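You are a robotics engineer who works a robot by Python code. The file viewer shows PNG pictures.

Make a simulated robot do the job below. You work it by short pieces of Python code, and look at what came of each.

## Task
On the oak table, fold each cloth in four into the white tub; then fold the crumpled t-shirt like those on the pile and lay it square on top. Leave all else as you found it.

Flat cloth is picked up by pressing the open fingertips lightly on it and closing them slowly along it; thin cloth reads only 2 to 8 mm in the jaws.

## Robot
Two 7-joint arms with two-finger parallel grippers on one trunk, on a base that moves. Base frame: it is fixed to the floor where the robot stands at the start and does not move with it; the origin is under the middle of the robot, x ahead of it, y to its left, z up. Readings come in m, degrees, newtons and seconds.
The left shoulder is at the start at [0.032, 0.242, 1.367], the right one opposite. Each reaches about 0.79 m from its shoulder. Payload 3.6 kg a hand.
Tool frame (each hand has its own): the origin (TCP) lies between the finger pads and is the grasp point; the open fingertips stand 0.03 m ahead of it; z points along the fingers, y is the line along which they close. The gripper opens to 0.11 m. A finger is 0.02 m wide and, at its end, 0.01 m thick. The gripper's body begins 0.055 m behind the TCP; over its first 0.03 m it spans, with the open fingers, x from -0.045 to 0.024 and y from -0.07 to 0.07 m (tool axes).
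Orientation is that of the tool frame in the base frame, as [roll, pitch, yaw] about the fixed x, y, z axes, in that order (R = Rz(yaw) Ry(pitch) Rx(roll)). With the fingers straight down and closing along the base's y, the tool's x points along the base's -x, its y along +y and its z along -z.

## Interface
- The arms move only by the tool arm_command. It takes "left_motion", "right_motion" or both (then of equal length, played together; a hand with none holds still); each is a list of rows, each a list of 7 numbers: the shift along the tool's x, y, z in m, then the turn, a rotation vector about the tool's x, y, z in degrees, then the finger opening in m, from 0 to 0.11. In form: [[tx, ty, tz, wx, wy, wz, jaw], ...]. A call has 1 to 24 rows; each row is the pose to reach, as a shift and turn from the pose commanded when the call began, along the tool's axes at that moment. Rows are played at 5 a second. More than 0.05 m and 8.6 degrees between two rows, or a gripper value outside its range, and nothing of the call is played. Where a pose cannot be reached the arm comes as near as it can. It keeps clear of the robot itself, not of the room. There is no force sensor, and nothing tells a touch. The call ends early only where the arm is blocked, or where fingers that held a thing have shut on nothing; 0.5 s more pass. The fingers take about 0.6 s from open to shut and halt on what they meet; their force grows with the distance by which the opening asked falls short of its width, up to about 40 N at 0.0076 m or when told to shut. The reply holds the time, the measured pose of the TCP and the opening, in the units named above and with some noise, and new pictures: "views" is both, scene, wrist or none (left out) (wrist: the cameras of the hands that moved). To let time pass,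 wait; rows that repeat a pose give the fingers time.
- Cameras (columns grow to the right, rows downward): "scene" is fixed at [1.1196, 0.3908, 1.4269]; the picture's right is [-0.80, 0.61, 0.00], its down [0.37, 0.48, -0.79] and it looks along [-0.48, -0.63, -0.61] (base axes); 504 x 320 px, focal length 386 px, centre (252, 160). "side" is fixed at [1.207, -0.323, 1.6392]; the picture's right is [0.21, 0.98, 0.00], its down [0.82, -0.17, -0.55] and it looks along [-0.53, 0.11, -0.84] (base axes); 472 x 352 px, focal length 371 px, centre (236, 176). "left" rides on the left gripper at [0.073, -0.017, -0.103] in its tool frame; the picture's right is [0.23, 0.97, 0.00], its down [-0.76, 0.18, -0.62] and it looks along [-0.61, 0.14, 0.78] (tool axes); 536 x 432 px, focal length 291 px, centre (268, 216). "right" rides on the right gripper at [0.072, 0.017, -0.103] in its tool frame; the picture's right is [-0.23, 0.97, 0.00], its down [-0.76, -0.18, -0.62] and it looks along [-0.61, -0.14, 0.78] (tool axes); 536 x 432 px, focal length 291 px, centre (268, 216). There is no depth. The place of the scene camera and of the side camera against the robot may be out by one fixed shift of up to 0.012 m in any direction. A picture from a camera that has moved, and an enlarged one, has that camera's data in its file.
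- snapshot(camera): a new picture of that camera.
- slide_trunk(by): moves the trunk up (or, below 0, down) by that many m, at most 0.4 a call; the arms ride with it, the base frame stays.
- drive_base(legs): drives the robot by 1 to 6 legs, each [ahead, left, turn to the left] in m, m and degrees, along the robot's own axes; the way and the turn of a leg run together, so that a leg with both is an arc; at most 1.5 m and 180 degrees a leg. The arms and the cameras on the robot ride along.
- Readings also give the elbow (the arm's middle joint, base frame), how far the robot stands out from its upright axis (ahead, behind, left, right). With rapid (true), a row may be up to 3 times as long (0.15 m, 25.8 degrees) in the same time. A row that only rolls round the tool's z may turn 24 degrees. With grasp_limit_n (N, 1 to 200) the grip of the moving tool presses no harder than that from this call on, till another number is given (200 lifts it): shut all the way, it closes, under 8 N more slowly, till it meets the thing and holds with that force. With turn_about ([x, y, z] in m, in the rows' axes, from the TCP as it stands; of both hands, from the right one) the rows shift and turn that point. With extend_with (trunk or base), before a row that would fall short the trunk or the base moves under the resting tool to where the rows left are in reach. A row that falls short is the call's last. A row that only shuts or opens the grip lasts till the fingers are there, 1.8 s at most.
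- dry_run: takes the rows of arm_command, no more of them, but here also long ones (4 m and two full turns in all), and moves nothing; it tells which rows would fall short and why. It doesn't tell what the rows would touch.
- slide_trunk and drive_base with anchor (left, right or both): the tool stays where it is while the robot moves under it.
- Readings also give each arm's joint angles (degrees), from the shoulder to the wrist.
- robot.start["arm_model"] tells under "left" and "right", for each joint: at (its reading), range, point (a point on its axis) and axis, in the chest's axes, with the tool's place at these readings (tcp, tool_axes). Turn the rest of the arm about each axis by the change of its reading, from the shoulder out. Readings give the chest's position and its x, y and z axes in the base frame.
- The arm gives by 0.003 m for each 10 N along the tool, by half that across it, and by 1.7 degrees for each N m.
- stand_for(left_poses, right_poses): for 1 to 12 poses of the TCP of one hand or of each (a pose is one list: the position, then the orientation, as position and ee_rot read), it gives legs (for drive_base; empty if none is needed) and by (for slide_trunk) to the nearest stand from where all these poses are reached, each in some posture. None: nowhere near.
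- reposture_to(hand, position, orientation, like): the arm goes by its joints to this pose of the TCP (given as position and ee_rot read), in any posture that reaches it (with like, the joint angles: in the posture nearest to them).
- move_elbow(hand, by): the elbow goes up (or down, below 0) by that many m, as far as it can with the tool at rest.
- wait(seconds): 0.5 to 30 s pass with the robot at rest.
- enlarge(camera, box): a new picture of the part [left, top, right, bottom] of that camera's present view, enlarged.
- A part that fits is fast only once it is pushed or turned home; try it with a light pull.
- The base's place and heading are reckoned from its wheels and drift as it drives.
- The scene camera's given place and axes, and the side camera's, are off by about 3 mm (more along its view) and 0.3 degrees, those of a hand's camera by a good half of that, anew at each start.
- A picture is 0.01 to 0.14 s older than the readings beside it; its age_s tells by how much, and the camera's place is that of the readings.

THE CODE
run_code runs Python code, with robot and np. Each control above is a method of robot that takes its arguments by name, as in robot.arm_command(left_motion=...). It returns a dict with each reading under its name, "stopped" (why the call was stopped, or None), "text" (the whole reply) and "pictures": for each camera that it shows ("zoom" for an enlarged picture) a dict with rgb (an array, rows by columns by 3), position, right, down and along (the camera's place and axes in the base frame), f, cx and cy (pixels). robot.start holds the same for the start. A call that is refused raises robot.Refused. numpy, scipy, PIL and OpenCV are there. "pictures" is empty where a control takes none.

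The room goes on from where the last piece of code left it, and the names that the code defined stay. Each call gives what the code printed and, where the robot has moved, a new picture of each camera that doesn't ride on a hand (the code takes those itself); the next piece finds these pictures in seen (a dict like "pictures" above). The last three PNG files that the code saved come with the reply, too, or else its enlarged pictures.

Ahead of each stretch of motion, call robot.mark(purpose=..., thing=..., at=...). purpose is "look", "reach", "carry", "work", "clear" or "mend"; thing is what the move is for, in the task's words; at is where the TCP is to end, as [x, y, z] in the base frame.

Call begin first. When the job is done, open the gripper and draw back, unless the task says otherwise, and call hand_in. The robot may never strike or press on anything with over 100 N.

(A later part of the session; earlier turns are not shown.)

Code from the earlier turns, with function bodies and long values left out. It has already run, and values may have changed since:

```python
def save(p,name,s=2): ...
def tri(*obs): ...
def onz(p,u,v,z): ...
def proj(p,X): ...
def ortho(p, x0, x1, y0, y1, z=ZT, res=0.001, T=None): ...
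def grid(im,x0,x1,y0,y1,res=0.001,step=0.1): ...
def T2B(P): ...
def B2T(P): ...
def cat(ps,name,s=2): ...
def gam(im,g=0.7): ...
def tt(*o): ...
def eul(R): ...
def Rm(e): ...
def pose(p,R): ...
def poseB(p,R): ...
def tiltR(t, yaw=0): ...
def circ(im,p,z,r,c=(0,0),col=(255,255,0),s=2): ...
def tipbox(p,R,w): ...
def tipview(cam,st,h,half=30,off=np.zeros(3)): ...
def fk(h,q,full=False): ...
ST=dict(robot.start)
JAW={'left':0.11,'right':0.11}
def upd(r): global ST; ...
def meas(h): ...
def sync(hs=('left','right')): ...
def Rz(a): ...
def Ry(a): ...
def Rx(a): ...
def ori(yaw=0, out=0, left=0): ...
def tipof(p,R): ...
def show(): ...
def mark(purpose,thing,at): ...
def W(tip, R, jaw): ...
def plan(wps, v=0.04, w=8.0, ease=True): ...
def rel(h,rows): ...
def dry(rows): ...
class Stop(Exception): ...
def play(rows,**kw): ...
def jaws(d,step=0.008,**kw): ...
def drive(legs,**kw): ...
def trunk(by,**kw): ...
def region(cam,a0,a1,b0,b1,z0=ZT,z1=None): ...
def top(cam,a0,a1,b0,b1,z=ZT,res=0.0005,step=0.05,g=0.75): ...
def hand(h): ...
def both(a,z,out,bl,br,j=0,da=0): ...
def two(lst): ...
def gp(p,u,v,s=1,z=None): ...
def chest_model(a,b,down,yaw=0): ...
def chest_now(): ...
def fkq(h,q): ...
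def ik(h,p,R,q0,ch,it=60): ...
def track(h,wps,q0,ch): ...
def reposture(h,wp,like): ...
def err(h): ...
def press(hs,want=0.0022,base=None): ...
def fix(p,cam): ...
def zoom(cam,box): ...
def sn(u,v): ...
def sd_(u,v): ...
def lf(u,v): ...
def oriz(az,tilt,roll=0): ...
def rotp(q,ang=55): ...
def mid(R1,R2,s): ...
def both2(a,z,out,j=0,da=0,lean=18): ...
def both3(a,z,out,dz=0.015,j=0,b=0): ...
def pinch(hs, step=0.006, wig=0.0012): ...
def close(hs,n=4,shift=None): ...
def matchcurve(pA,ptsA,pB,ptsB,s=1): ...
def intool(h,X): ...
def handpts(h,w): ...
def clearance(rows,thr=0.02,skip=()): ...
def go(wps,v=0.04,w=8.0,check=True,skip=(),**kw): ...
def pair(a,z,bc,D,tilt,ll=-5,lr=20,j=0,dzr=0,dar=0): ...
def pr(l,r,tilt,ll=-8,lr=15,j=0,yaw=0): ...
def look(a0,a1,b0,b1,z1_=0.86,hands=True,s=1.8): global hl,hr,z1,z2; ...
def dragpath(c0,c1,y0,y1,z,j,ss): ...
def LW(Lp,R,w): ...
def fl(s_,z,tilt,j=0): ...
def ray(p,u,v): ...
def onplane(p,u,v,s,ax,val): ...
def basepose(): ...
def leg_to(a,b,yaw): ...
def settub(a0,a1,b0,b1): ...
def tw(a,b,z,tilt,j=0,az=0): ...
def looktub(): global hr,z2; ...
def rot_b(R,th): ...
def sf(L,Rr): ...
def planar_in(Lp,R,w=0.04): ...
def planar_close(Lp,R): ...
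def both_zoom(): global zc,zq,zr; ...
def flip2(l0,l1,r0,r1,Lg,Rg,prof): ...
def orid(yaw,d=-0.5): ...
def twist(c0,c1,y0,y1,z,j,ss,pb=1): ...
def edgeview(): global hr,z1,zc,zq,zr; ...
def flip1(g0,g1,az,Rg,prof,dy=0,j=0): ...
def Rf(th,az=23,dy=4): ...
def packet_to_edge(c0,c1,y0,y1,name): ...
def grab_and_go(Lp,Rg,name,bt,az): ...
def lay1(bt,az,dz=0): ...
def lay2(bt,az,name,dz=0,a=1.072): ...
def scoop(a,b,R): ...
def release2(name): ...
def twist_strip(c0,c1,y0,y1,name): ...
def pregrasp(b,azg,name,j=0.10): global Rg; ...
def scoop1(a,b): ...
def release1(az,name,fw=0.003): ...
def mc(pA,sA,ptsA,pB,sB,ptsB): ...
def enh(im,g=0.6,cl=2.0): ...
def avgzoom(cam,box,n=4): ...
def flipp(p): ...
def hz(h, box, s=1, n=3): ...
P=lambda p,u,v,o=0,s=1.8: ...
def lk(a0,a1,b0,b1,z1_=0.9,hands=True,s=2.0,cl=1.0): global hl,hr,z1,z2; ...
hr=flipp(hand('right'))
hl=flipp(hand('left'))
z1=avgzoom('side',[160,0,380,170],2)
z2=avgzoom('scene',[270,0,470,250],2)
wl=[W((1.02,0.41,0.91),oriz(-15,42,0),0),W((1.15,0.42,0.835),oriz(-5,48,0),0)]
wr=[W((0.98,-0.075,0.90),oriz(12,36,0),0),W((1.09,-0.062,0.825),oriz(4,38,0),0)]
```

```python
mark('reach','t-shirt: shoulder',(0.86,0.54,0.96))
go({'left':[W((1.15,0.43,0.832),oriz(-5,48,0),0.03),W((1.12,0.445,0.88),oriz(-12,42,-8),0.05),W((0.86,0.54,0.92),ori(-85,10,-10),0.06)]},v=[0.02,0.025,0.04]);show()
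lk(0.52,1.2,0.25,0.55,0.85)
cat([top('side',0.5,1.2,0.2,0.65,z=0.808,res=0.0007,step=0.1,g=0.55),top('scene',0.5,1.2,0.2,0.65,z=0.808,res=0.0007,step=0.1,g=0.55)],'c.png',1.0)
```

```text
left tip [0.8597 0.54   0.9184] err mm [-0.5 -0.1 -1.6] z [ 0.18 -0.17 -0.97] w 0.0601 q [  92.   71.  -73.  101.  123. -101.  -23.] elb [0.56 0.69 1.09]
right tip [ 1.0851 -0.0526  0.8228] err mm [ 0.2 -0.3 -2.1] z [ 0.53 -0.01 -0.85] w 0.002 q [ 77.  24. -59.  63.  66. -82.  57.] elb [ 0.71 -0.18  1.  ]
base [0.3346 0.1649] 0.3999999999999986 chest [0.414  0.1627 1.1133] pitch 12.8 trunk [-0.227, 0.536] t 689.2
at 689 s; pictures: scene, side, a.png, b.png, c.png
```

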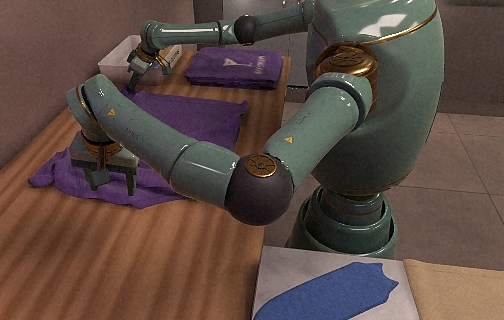

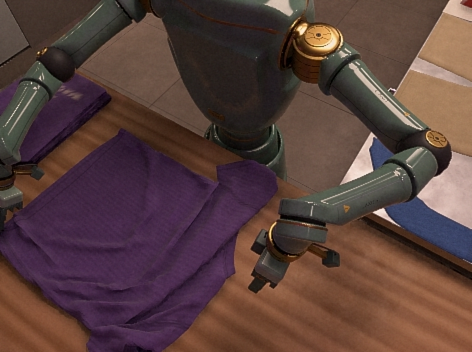

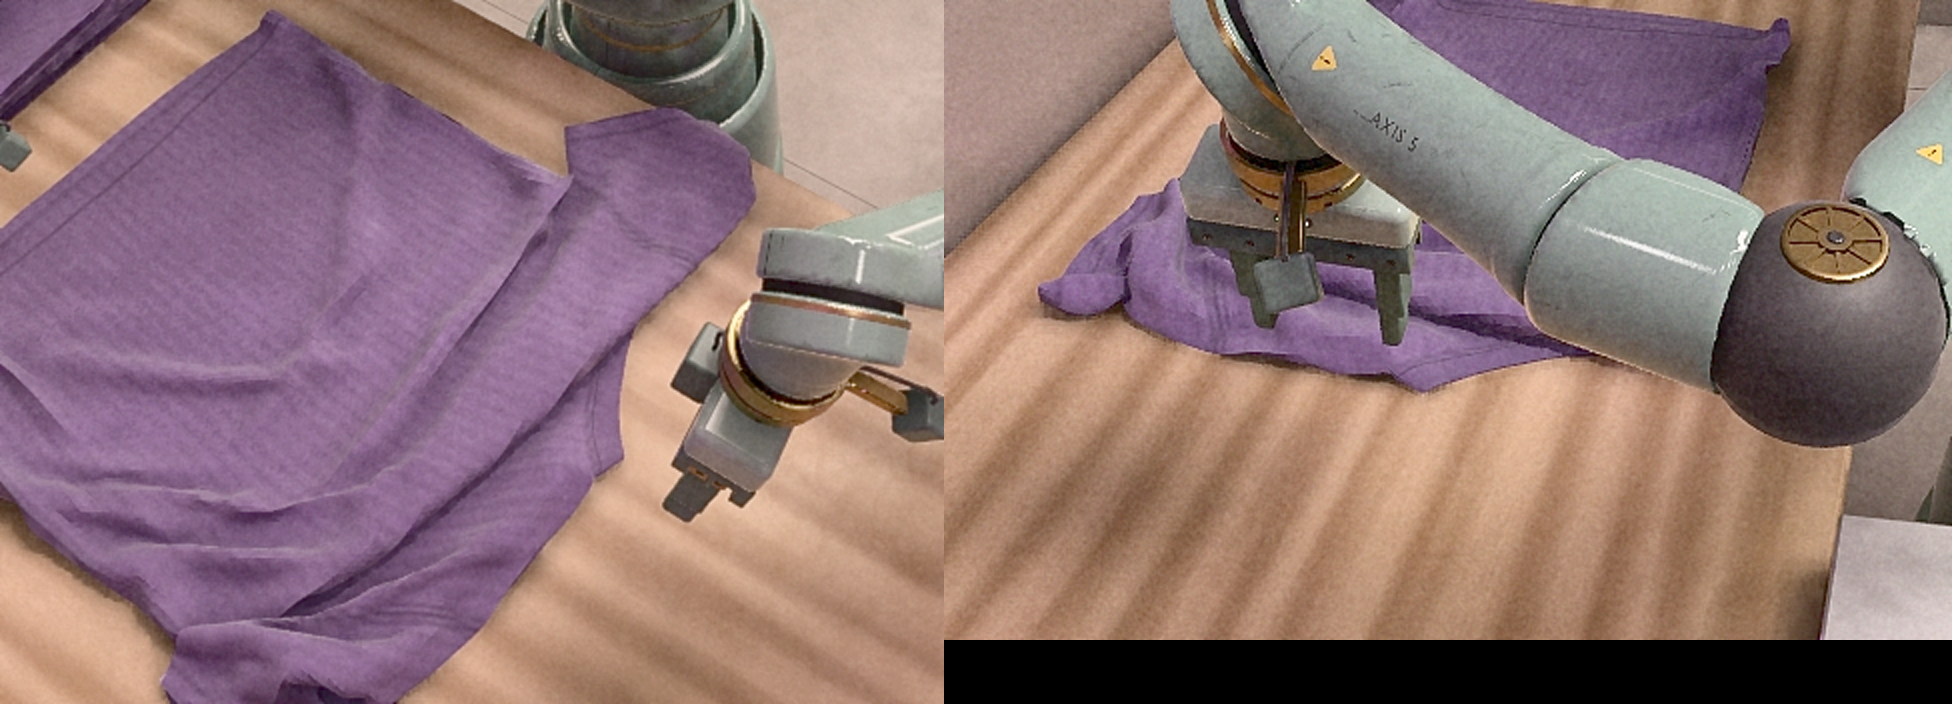

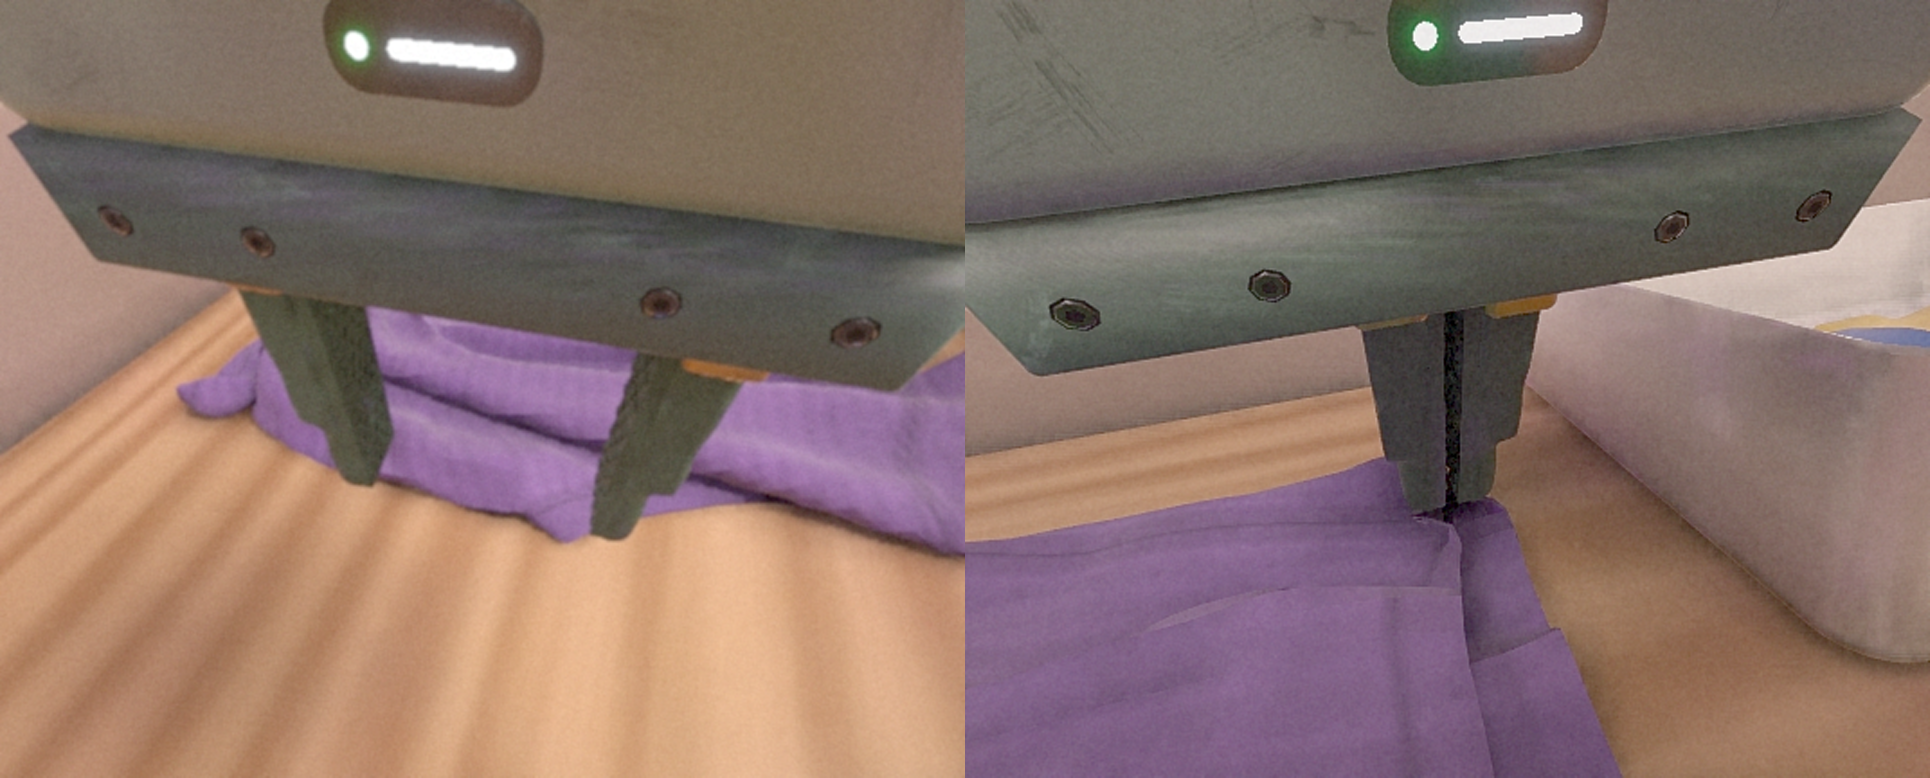

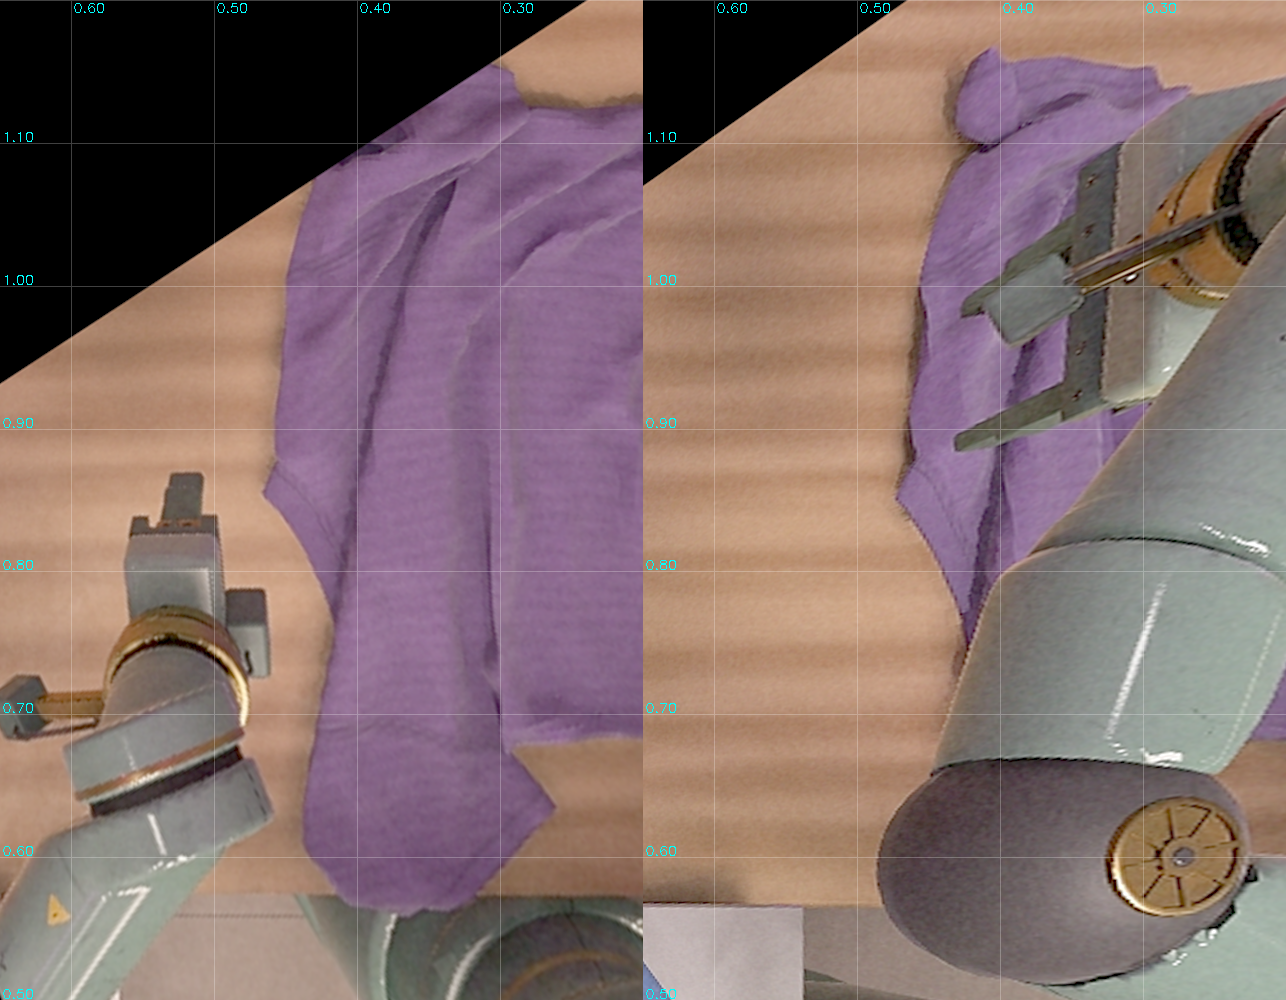

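```python
def pre(wp,tgt):
    # pose to take now so that it becomes wp once the base stands at tgt=(a,b,yaw)
    a0,b0,y0=basepose();Rr_=Rz(y0-tgt[2]);p,R,j=wp
    return (Rr_@(p-np.array([tgt[0],tgt[1],0]))+np.array([a0,b0,0]),Rr_@R,j)
tg=(0.335,0.09,-48)
hL=W((1.08,-0.025,0.90),oriz(-90,8,0),0.05);hR=W((0.705,-0.02,0.90),oriz(-90,8,0),0.05)
ch=chest_now();c2=(Rz(-48)@(ch[0]-np.array([0.3346,0.165,0]))+np.array([0.335,0.09,0]),Rz(-48)@ch[1])
track('left',[hL,W((1.095,-0.035,0.80),oriz(-90,8,0),0.05)],np.array(ST['left_joint angles']),c2)
track('right',[hR,W((0.70,-0.03,0.80),oriz(-90,8,0),0.05)],np.array(ST['right_joint angles']),c2)
print(tipof(*pre(hL,tg)[:2]),tipof(*pre(hR,tg)[:2]))
```

```text
[ 1.08  -0.025  0.9  ] [  96.   60.  -77.   67.  123. -108.   -2.] err 0.000 elb [0.89 0.22 1.09]
   [ 1.095 -0.035  0.8  ] [ 85.  54. -76.  56. 115. -93. -14.] err 0.000 elb [0.89 0.19 1.05]
   [ 0.705 -0.02   0.9  ] [ 122.  -23. -101.   85.  133.  -91.  172.] err 0.036 elb [ 0.51 -0.24  1.2 ]
   [ 0.7  -0.03  0.8 ] [ 102.  -23. -106.   81.  116.  -92.  172.] err 0.035 elb [ 0.52 -0.25  1.1 ]
[0.9152 0.6457 0.9   ] [0.6625 0.3686 0.9   ]
at 689 s; pictures: none, as the robot has not moved
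```

```python
hR=W((0.705,-0.02,0.90),ori(90,5,0),0.05)
mark('clear','t-shirt: hem corner',(1.05,0.0,0.92))
go({'right':[W((1.10,-0.052,0.812),oriz(0,32,0),0),W((1.10,-0.052,0.814),oriz(0,32,0),0.03),W((1.085,-0.048,0.87),oriz(0,30,0),0.045)]},v=[0.012,0.012,0.025])
mark('reach','t-shirt: both hem corners',(0.705,-0.02,0.93))
go({'left':[pre(hL,tg)],'right':[pre(hR,tg)]},v=0.04)
drive([leg_to(*tg)]);JAW['left']=JAW['right']=0.05;show()
lk(0.62,1.16,-0.1,0.1,0.85)
```

```text
clearance {('right', 'tubL'): (0.016, 1)}
left tip [ 1.0787 -0.0385  0.8987] err mm [0. 0. 0.] z [ 0.   -0.14 -0.99] w 0.0512 q [  95.   62.  -76.   69.  123. -107.   -1.] elb [0.89 0.21 1.09]
right tip [ 0.7069 -0.0295  0.8965] err mm [0. 0. 0.] z [ 0.09 -0.01 -1.  ] w 0.0508 q [  95.  -24.  -84.   84.  118. -119.    9.] elb [ 0.51 -0.25  1.08]
base [0.3344 0.0838] -48.5 chest [0.3865 0.0253 1.1137] pitch 12.8 trunk [-0.227, 0.536] t 698.3
at 698 s; pictures: scene, side, a.png, b.png
```

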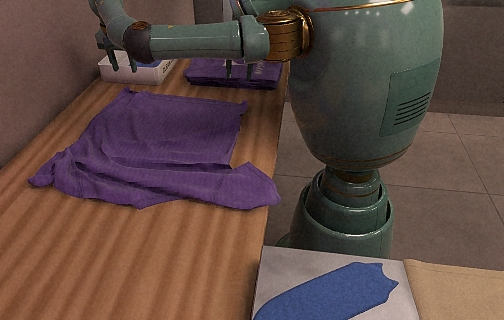

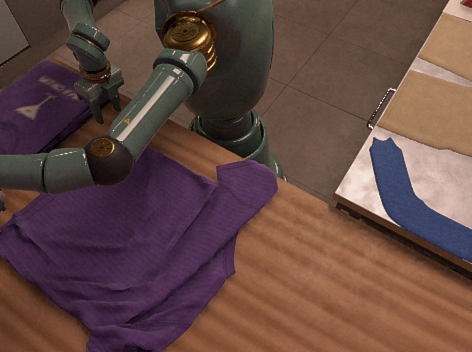

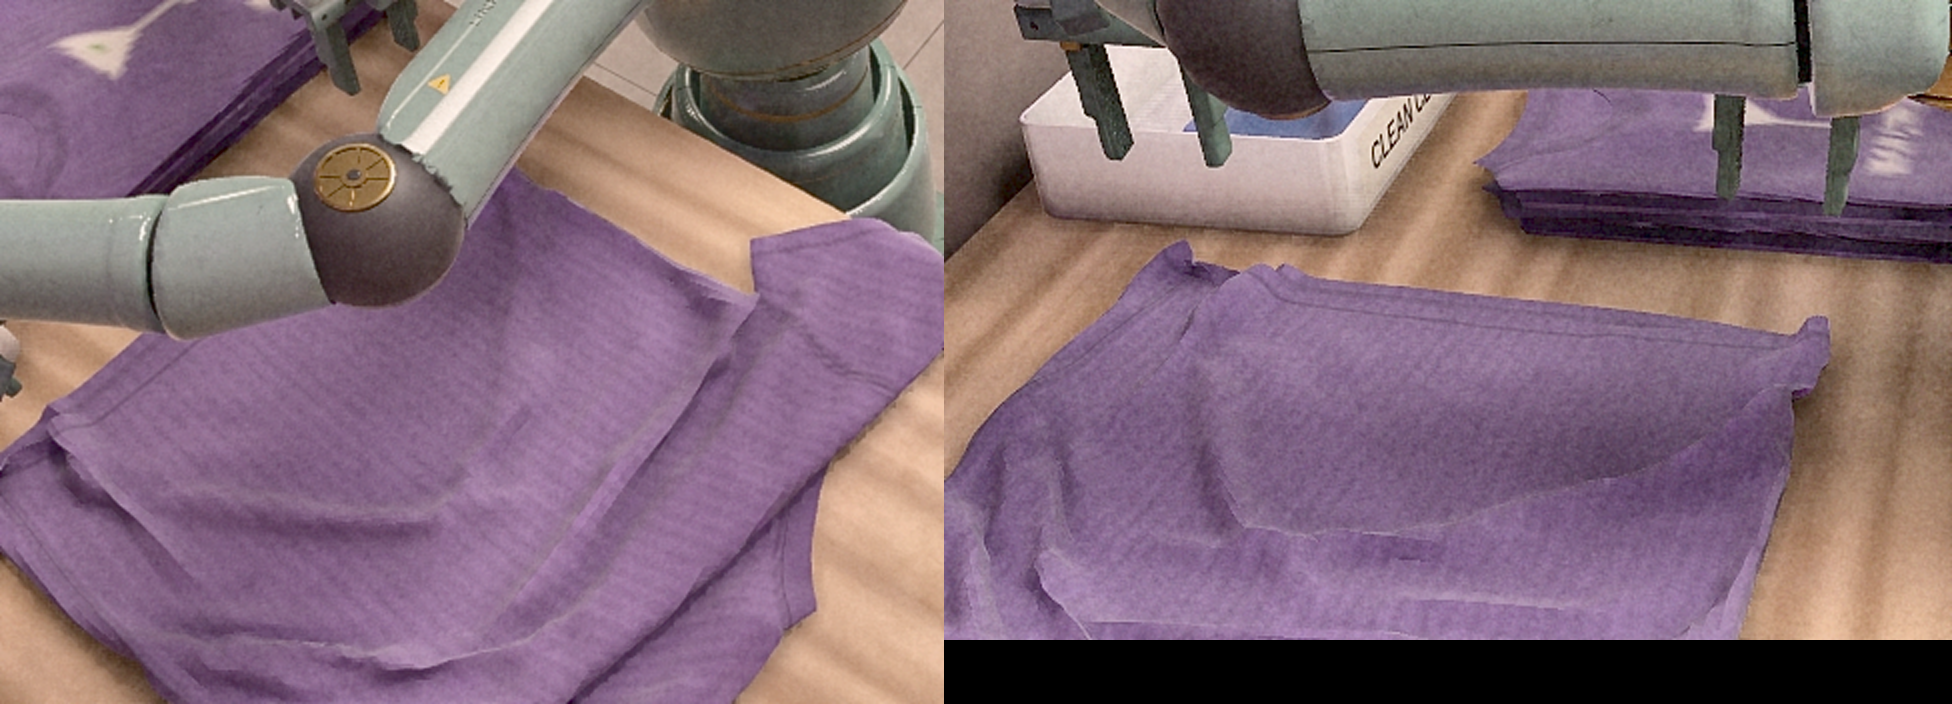

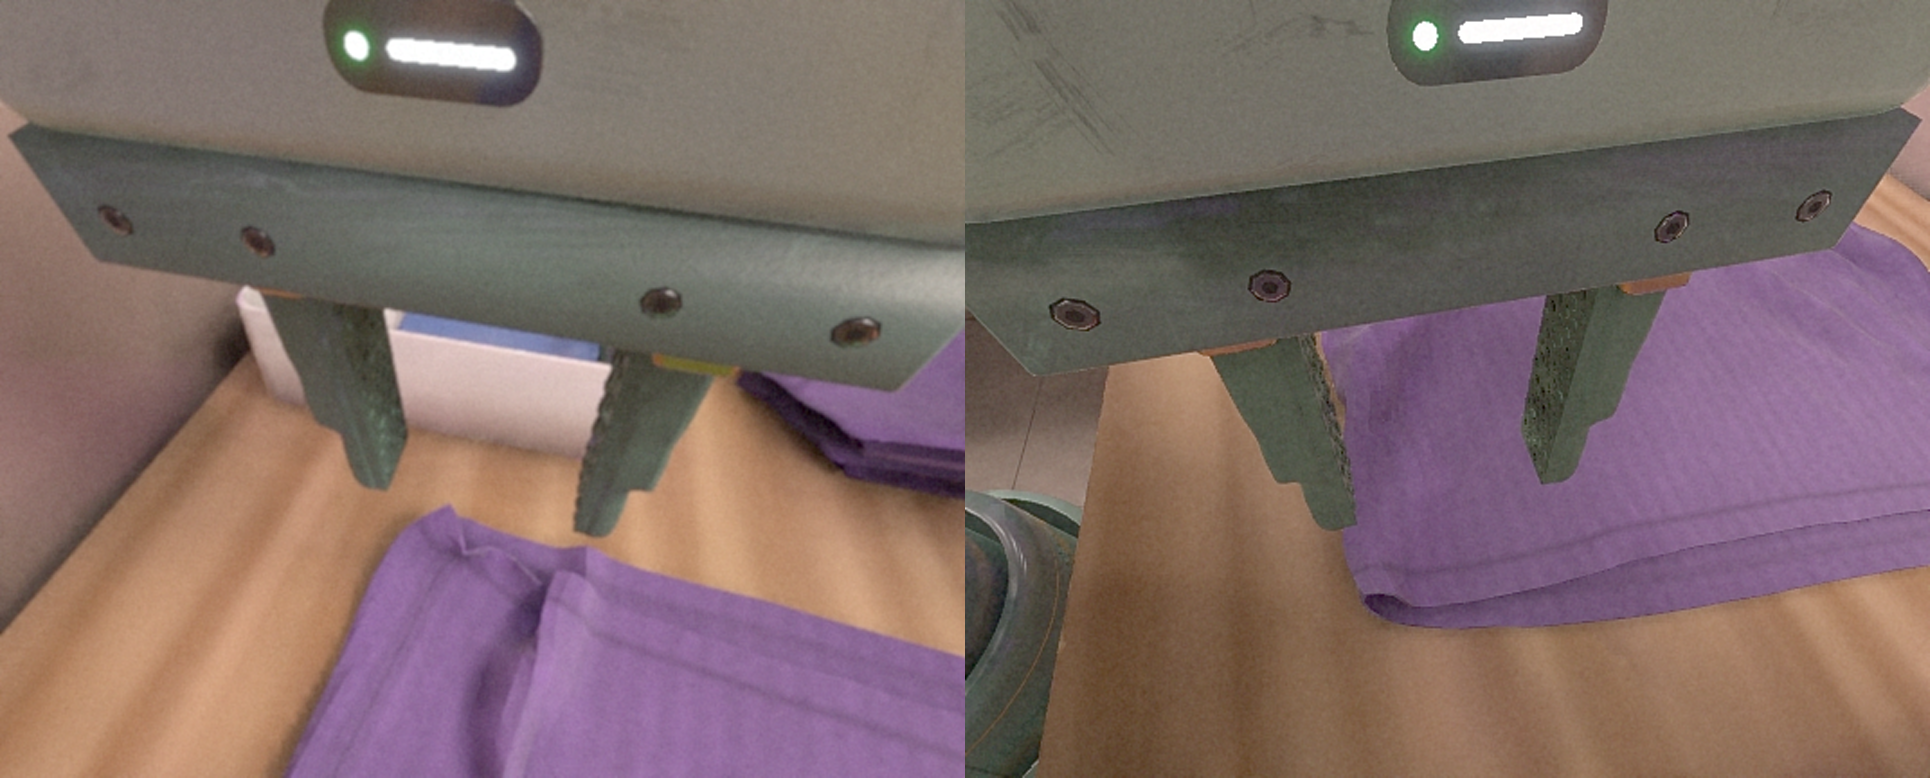

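```python
zl=hz('left',[330,440,650,700],1.8);zr=hz('right',[330,480,570,680],1.8)
cat([enh(zl['rgb'],0.7,1.5),enh(zr['rgb'],0.6,1.5)],'a.png',1.8)
cat([top(hl,1.0,1.16,-0.11,0.05,z=0.806,res=0.0004,step=0.02,g=0.6),top(hr,0.63,0.79,-0.11,0.05,z=0.806,res=0.0004,step=0.02,g=0.6)],'c.png',1.8)
def tipsuv(p,h):
    P_,R_=meas(h);w=ST[h+'_width'];t=tipof(P_,R_)
    return [proj(p,T2B(t+R_[:,1]*s_*(w/2+0.005))) for s_ in (-1,1)]
print([np.round(u*2+[944,0]) for h in ('left','right') for u in tipsuv(z2,h)],[np.round(u*2) for u in tipsuv(z1,'right')])
```

```text
[array([1215.,  160.]), array([1117.,  153.]), array([1729.,  196.]), array([1833.,  212.])] [array([352.,  91.]), array([411.,  47.])]
at 698 s; pictures: a.png, c.png
```

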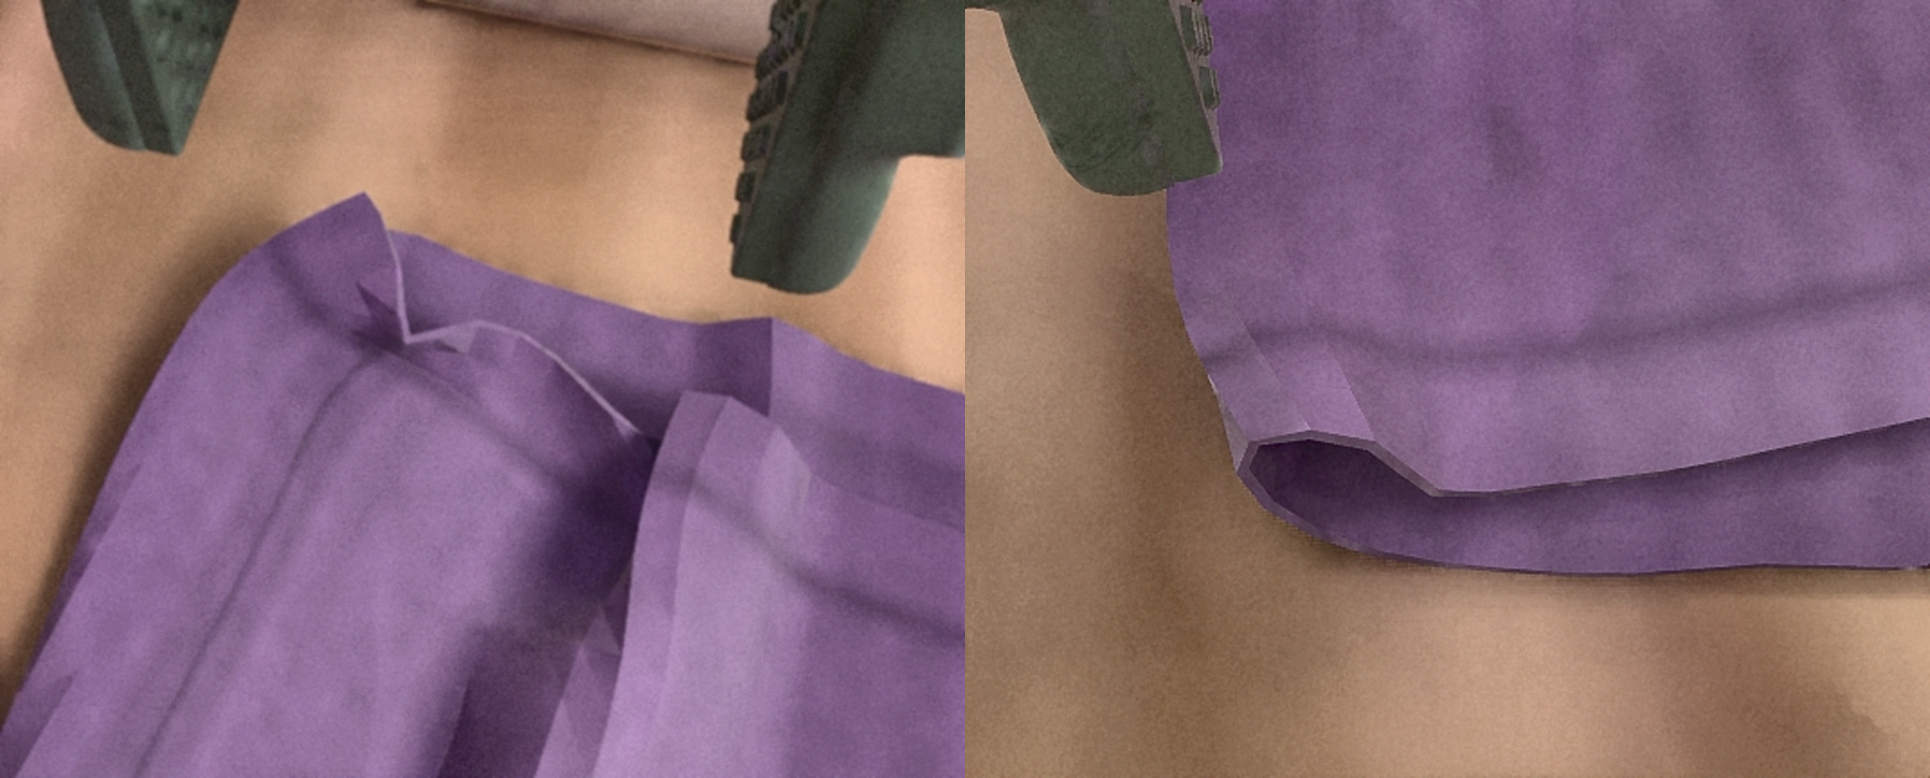

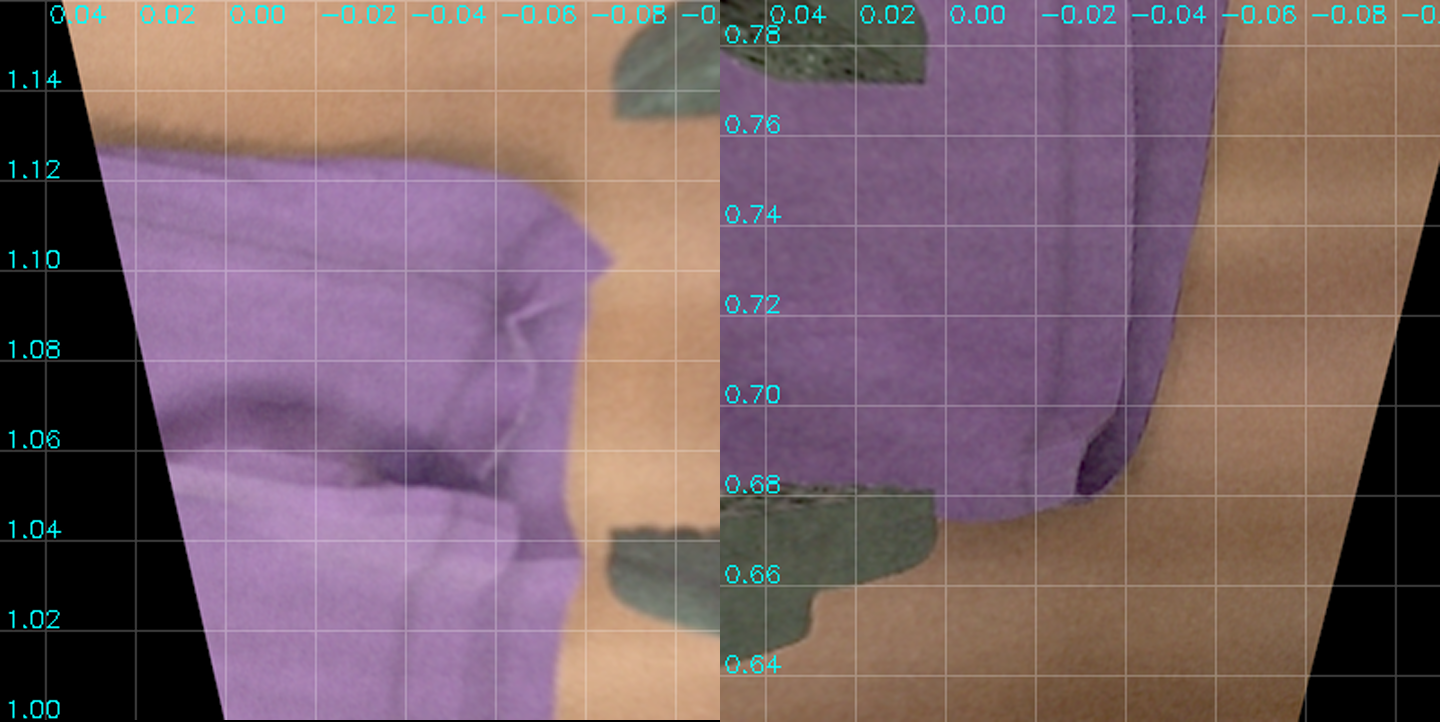

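```python
RL=oriz(-90,4,0);RR=ori(90,0,0)
mark('reach','t-shirt: both hem corners',(0.70,-0.018,0.83))
go({'left':[W((1.104,-0.047,0.83),RL,0.046),W((1.104,-0.048,0.7995),RL,0.046)],'right':[W((0.699,-0.018,0.83),RR,0.048),W((0.699,-0.018,0.7985),RR,0.048)]},v=[0.025,0.012]);print(err('left'),err('right'))
press(['left','right'],0.0014)
pinch(['left','right'])
zl=hz('left',[330,400,650,660],1.8);zr=hz('right',[330,400,650,660],1.8)
cat([enh(zl['rgb'],0.7,1.5),enh(zr['rgb'],0.6,1.5)],'a.png',1.8)
```

```text
right hand would fall short: row 1, 2, 3, 4, 5, 6 (row 1: joint 2 at its end (1 is at the shoulder); short by 0.007 m and 1.0 degrees; no clear posture reaches the last pose from here; it does with the base 0.071 m ahead and 0.071 to the left; it does with the tool turned by [-11.0, -11.0, 0.0] degrees about the base axes; with extend_with the robot looks for a place from which the rows are in reach)
Traceback (most recent call last):
  File "code234", line 4, in <module>
    go({'left':[W((1.104,-0.047,0.83),RL,0.046),W((1.104,-0.048,0.7995),RL,0.046)],'right':[W((0.699,-0.018,0.83),RR,0.048),W((0.699,-0.018,0.7985),RR,0.048)]},v=[0.025,0.012]);print(err('left'),err('right'))
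    ~~^^^^^^^^^^^^^^^^^^^^^^^^^^^^^^^^^^^^^^^^^^^^^^^^^^^^^^^^^^^^^^^^^^^^^^^^^^^^^^^^^^^^^^^^^^^^^^^^^^^^^^^^^^^^^^^^^^^^^^^^^^^^^^^^^^^^^^^^^^^^^^^^^^^^^^^^^^^^^^^^^^^^^^^^^^
  File "code89", line 38, in go
    if 'every row is in reach' not in t: print(t);raise Stop('dry run')
                                                  ^^^^^^^^^^^^^^^^^^^^^
Stop: dry run
at 698 s; pictures: scene, side
```

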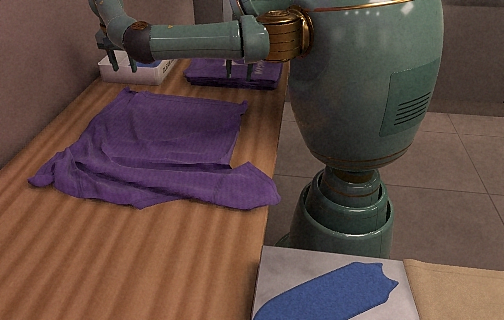

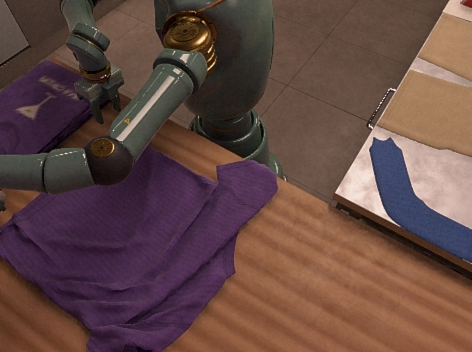

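```python
RR=ori(90,0,20)
go({'left':[W((1.104,-0.047,0.83),RL,0.046),W((1.104,-0.048,0.7995),RL,0.046)],'right':[W((0.699,-0.016,0.83),RR,0.048),W((0.699,-0.013,0.8015),RR,0.048)]},v=[0.025,0.012]);print(err('left'),err('right'))
press(['left','right'],0.0014)
pinch(['left','right'])
zl=hz('left',[330,400,650,660],1.8);zr=hz('right',[330,400,650,660],1.8)
cat([enh(zl['rgb'],0.7,1.5),enh(zr['rgb'],0.6,1.5)],'a.png',1.8)
```

```text
[-0.0002  0.0009  0.0011] [0.     0.0004 0.0024]
press {'left': (np.float64(0.7995), np.float64(1.1)), 'right': (np.float64(0.8015), np.float64(2.4))}
pinch {'left': 0.0036, 'right': 0.0033} 703.2
at 703 s; pictures: scene, side, a.png
```

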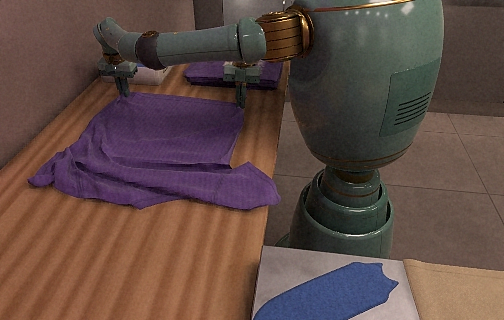

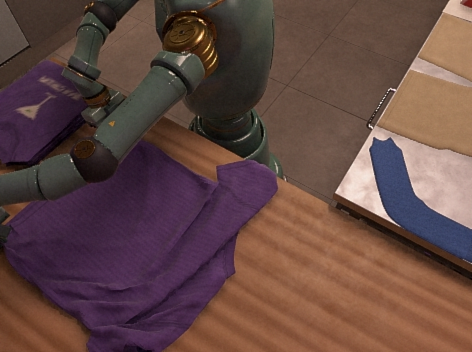

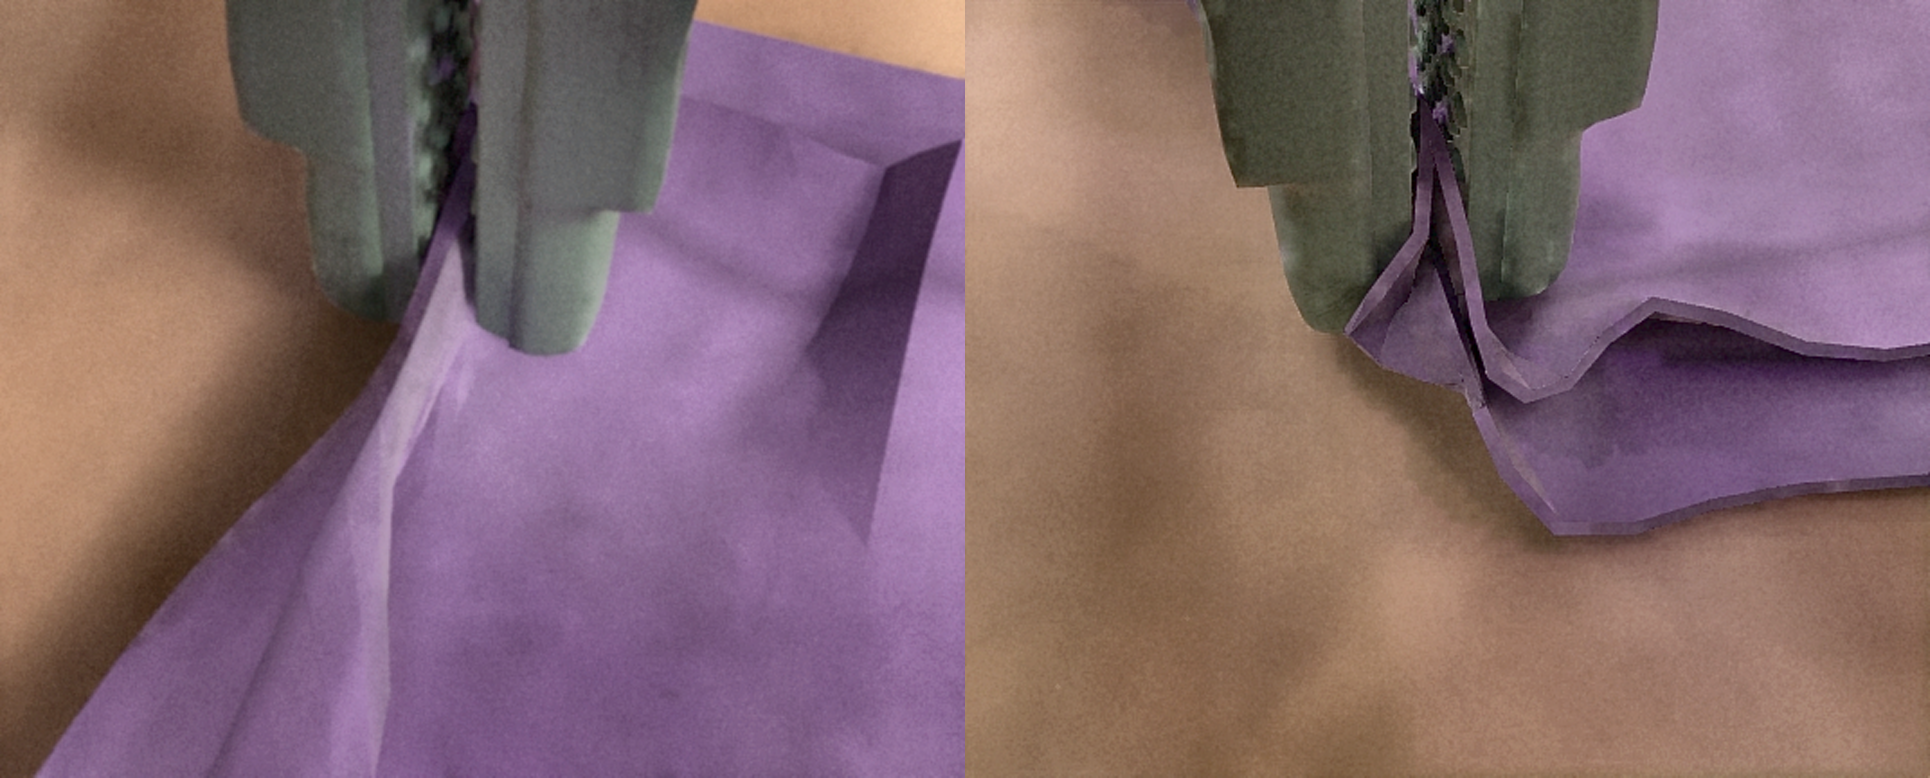

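```python
mark('work','t-shirt: hang it from the hem',(0.40,0.2,1.13))
go({'left':[W((1.085,-0.03,0.90),Ry(-10)@RL,0),W((1.05,-0.02,1.04),Ry(-22)@RL,0)],'right':[W((0.70,-0.02,0.90),RR,0),W((0.69,-0.08,1.04),ori(90,12,22),0)]},v=0.035)
drive([leg_to(0.12,0.12,-12)]);JAW['left']=JAW['right']=0.0;show()
```

```text
left tip [0.7507 0.4735 1.041 ] err mm [0. 0. 0.] z [ 0.34  0.18 -0.92] w 0.0036 q [ 113.   68.  -79.   96.  119. -126.   26.] elb [0.45 0.59 1.14]
right tip [0.5017 0.2079 1.0404] err mm [0. 0. 0.] z [-0.05  0.42 -0.91] w 0.0033 q [  99.   -6.  -62.   96.  130. -115.    3.] elb [ 0.48 -0.14  1.1 ]
base [0.119  0.1224] -11.100000000000001 chest [0.1964 0.1071 1.1146] pitch 12.7 trunk [-0.228, 0.535] t 708.4
at 708 s; pictures: scene, side
```

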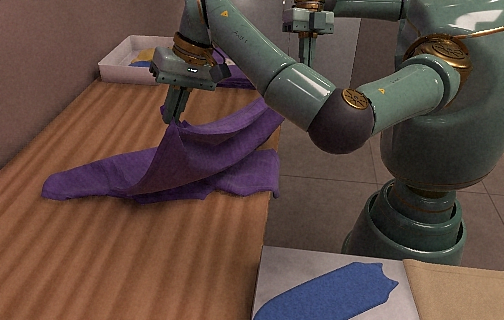

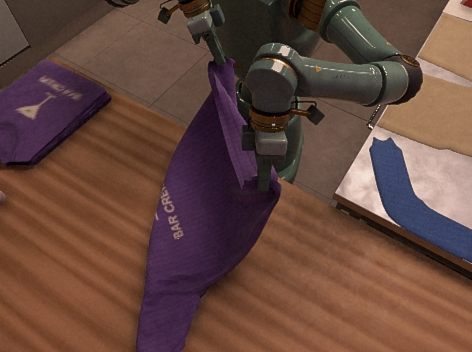

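```python
tg=(-0.14,0.2,0)
hL=W((0.42,0.398,1.30),oriz(0,55,0),0);hR=W((0.42,0.002,1.30),oriz(0,55,180),0)
go({'left':[pre(hL,tg)],'right':[pre(hR,tg)]},v=0.04)
drive([leg_to(*tg)]);JAW['left']=JAW['right']=0.0;show()
```

```text
left tip [0.4145 0.4033 1.2997] err mm [0. 0. 0.] z [ 0.82  0.01 -0.57] w 0.0036 q [ 141.   42.  -77.  102.  117. -116.   97.] elb [0.15 0.63 1.27]
right tip [0.416  0.0073 1.3004] err mm [0. 0. 0.] z [ 0.82  0.   -0.57] w 0.0033 q [ 126.   36.  -55.  102.  120. -139.  -73.] elb [ 0.2  -0.2   1.23]
base [-0.1445  0.1994] 0.5 chest [-0.0652  0.2022  1.1147] pitch 12.7 trunk [-0.228, 0.535] t 714.6
at 715 s; pictures: scene, side
```

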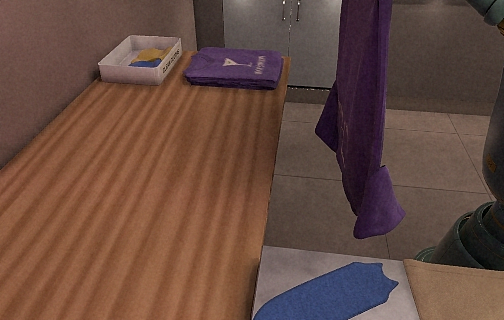

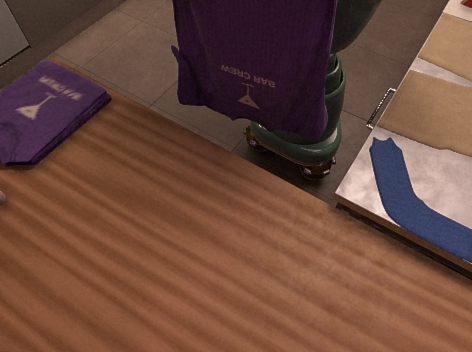

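```python
z1=avgzoom('side',[160,0,360,150],2);z2=avgzoom('scene',[290,40,450,250],2)
cat([enh(z1['rgb'],0.5,1.5),enh(z2['rgb'],0.5,1.5)],'a.png',2.0)
hr=flipp(hand('right'));hl=flipp(hand('left'))
cat([gam(hl['rgb'],0.7),gam(hr['rgb'],0.6)],'b.png',1.8)
```

```text
at 720 s; pictures: a.png, b.png
```

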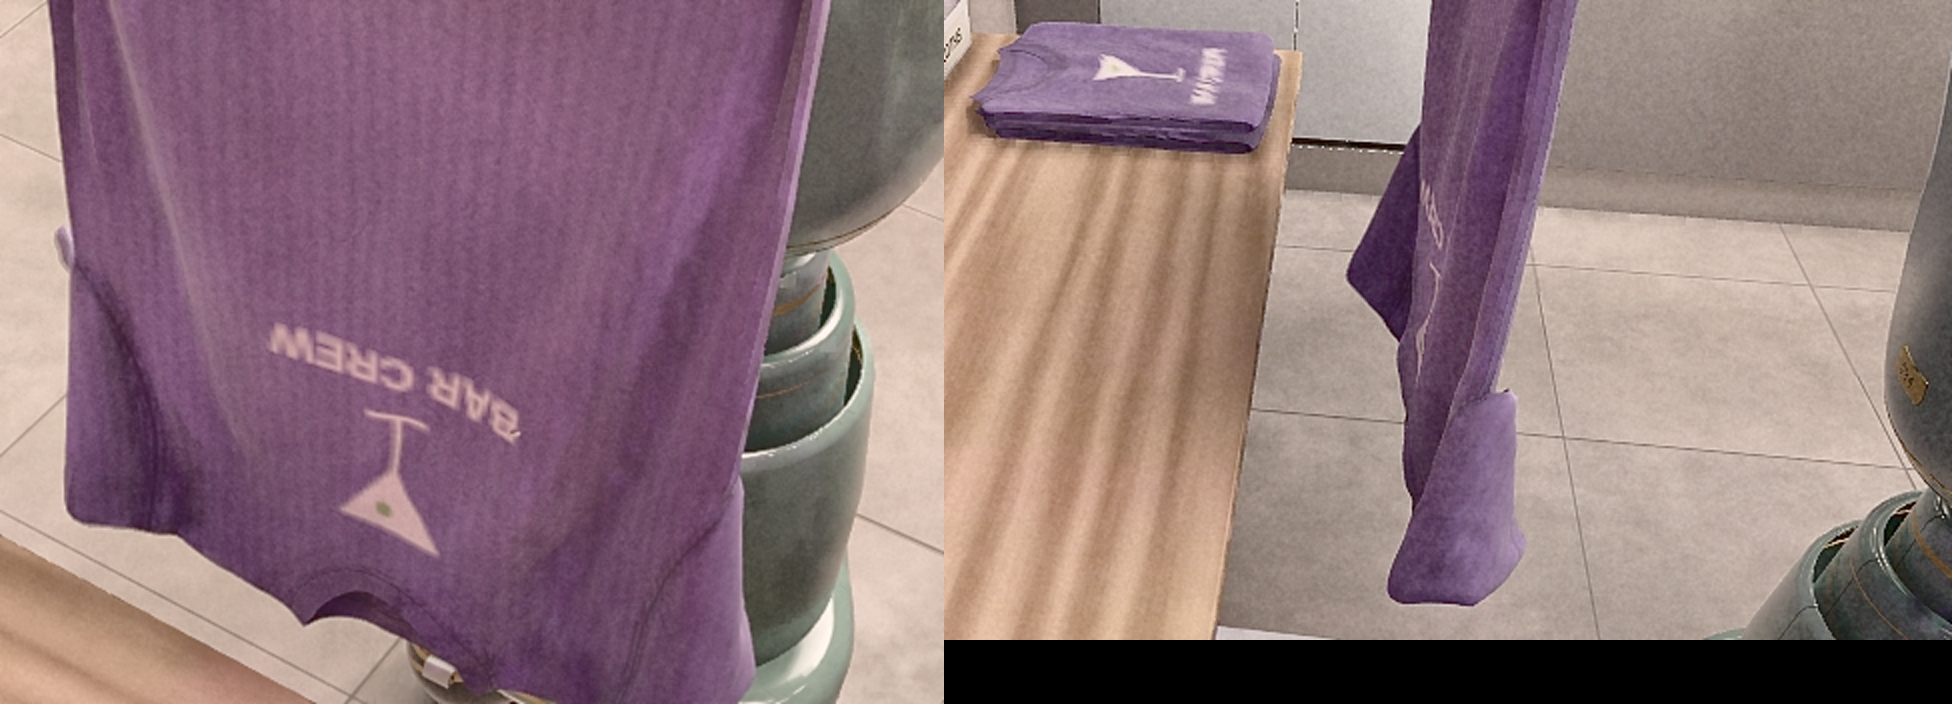

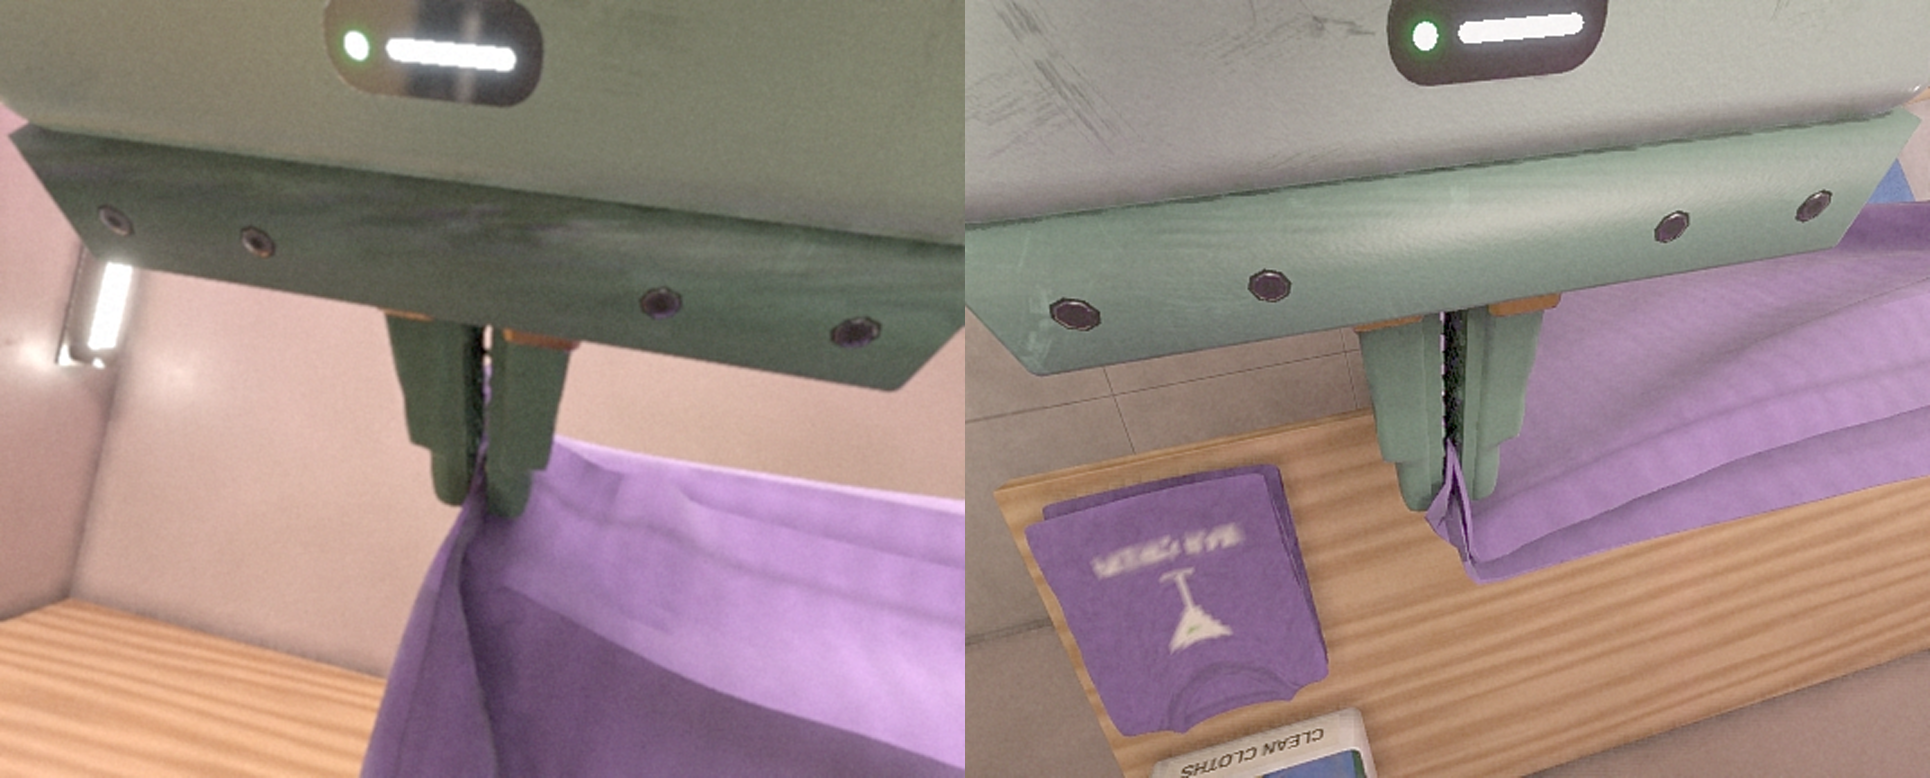

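```python
Q=lambda p,u,v,o=0:(p,(u-o)/2,v/2)
mc(z2,2,[(1347-944,278),(1385-944,195),(1400-944,340),(1418-944,130)],z1,2,[(75,150),(75,255),(60,230),(55,245),(68,275),(66,400),(67,510),(90,527),(178,533)])
mc(z1,2,[(57,238),(67,510),(178,533),(75,262)],z2,2,[(1418-944,130),(1347-944,278),(1400-944,340)])
for uv in [(178,533),(305,625),(492,690),(150,430),(75,262),(738,478),(752,690)]: print(uv,onplane(z1,*uv,2,0,0.415))
```

```text
(403, 278) [ 74. 515.] (array([ 0.4864, -0.0112,  0.7371]), array([0.0001, 0.0001]))
(441, 195) [ 66. 378.] (array([ 0.4559, -0.0253,  0.8323]), array([0.0003, 0.0003]))
(456, 340) [160. 532.] (array([0.4239, 0.0094, 0.6761]), array([0., 0.]))
(474, 130) [ 65. 268.] (array([ 0.4309, -0.0338,  0.9022]), array([0.0001, 0.0001]))
(57, 238) [474. 130.] (array([ 0.4257, -0.043 ,  0.9063]), array([0.0089, 0.0089]))
(67, 510) [405. 273.] (array([ 0.4847, -0.0189,  0.7379]), array([0.0009, 0.0009]))
(178, 533) [456. 340.] (array([0.4261, 0.0292, 0.6895]), array([0.0007, 0.0007]))
(75, 262) [474. 130.] (array([ 0.4307, -0.0246,  0.9083]), array([0.0017, 0.0017]))
(178, 533) [0.415  0.0192 0.6725]
(305, 625) [0.415  0.1324 0.6406]
(492, 690) [0.415  0.2909 0.6747]
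(150, 430) [0.415  0.0054 0.7693]
(75, 262) [ 0.415  -0.0396  0.8932]
(738, 478) [0.415  0.424  0.9562]
(752, 690) [0.415  0.4652 0.7988]
at 720 s; pictures: none, as the robot has not moved
```

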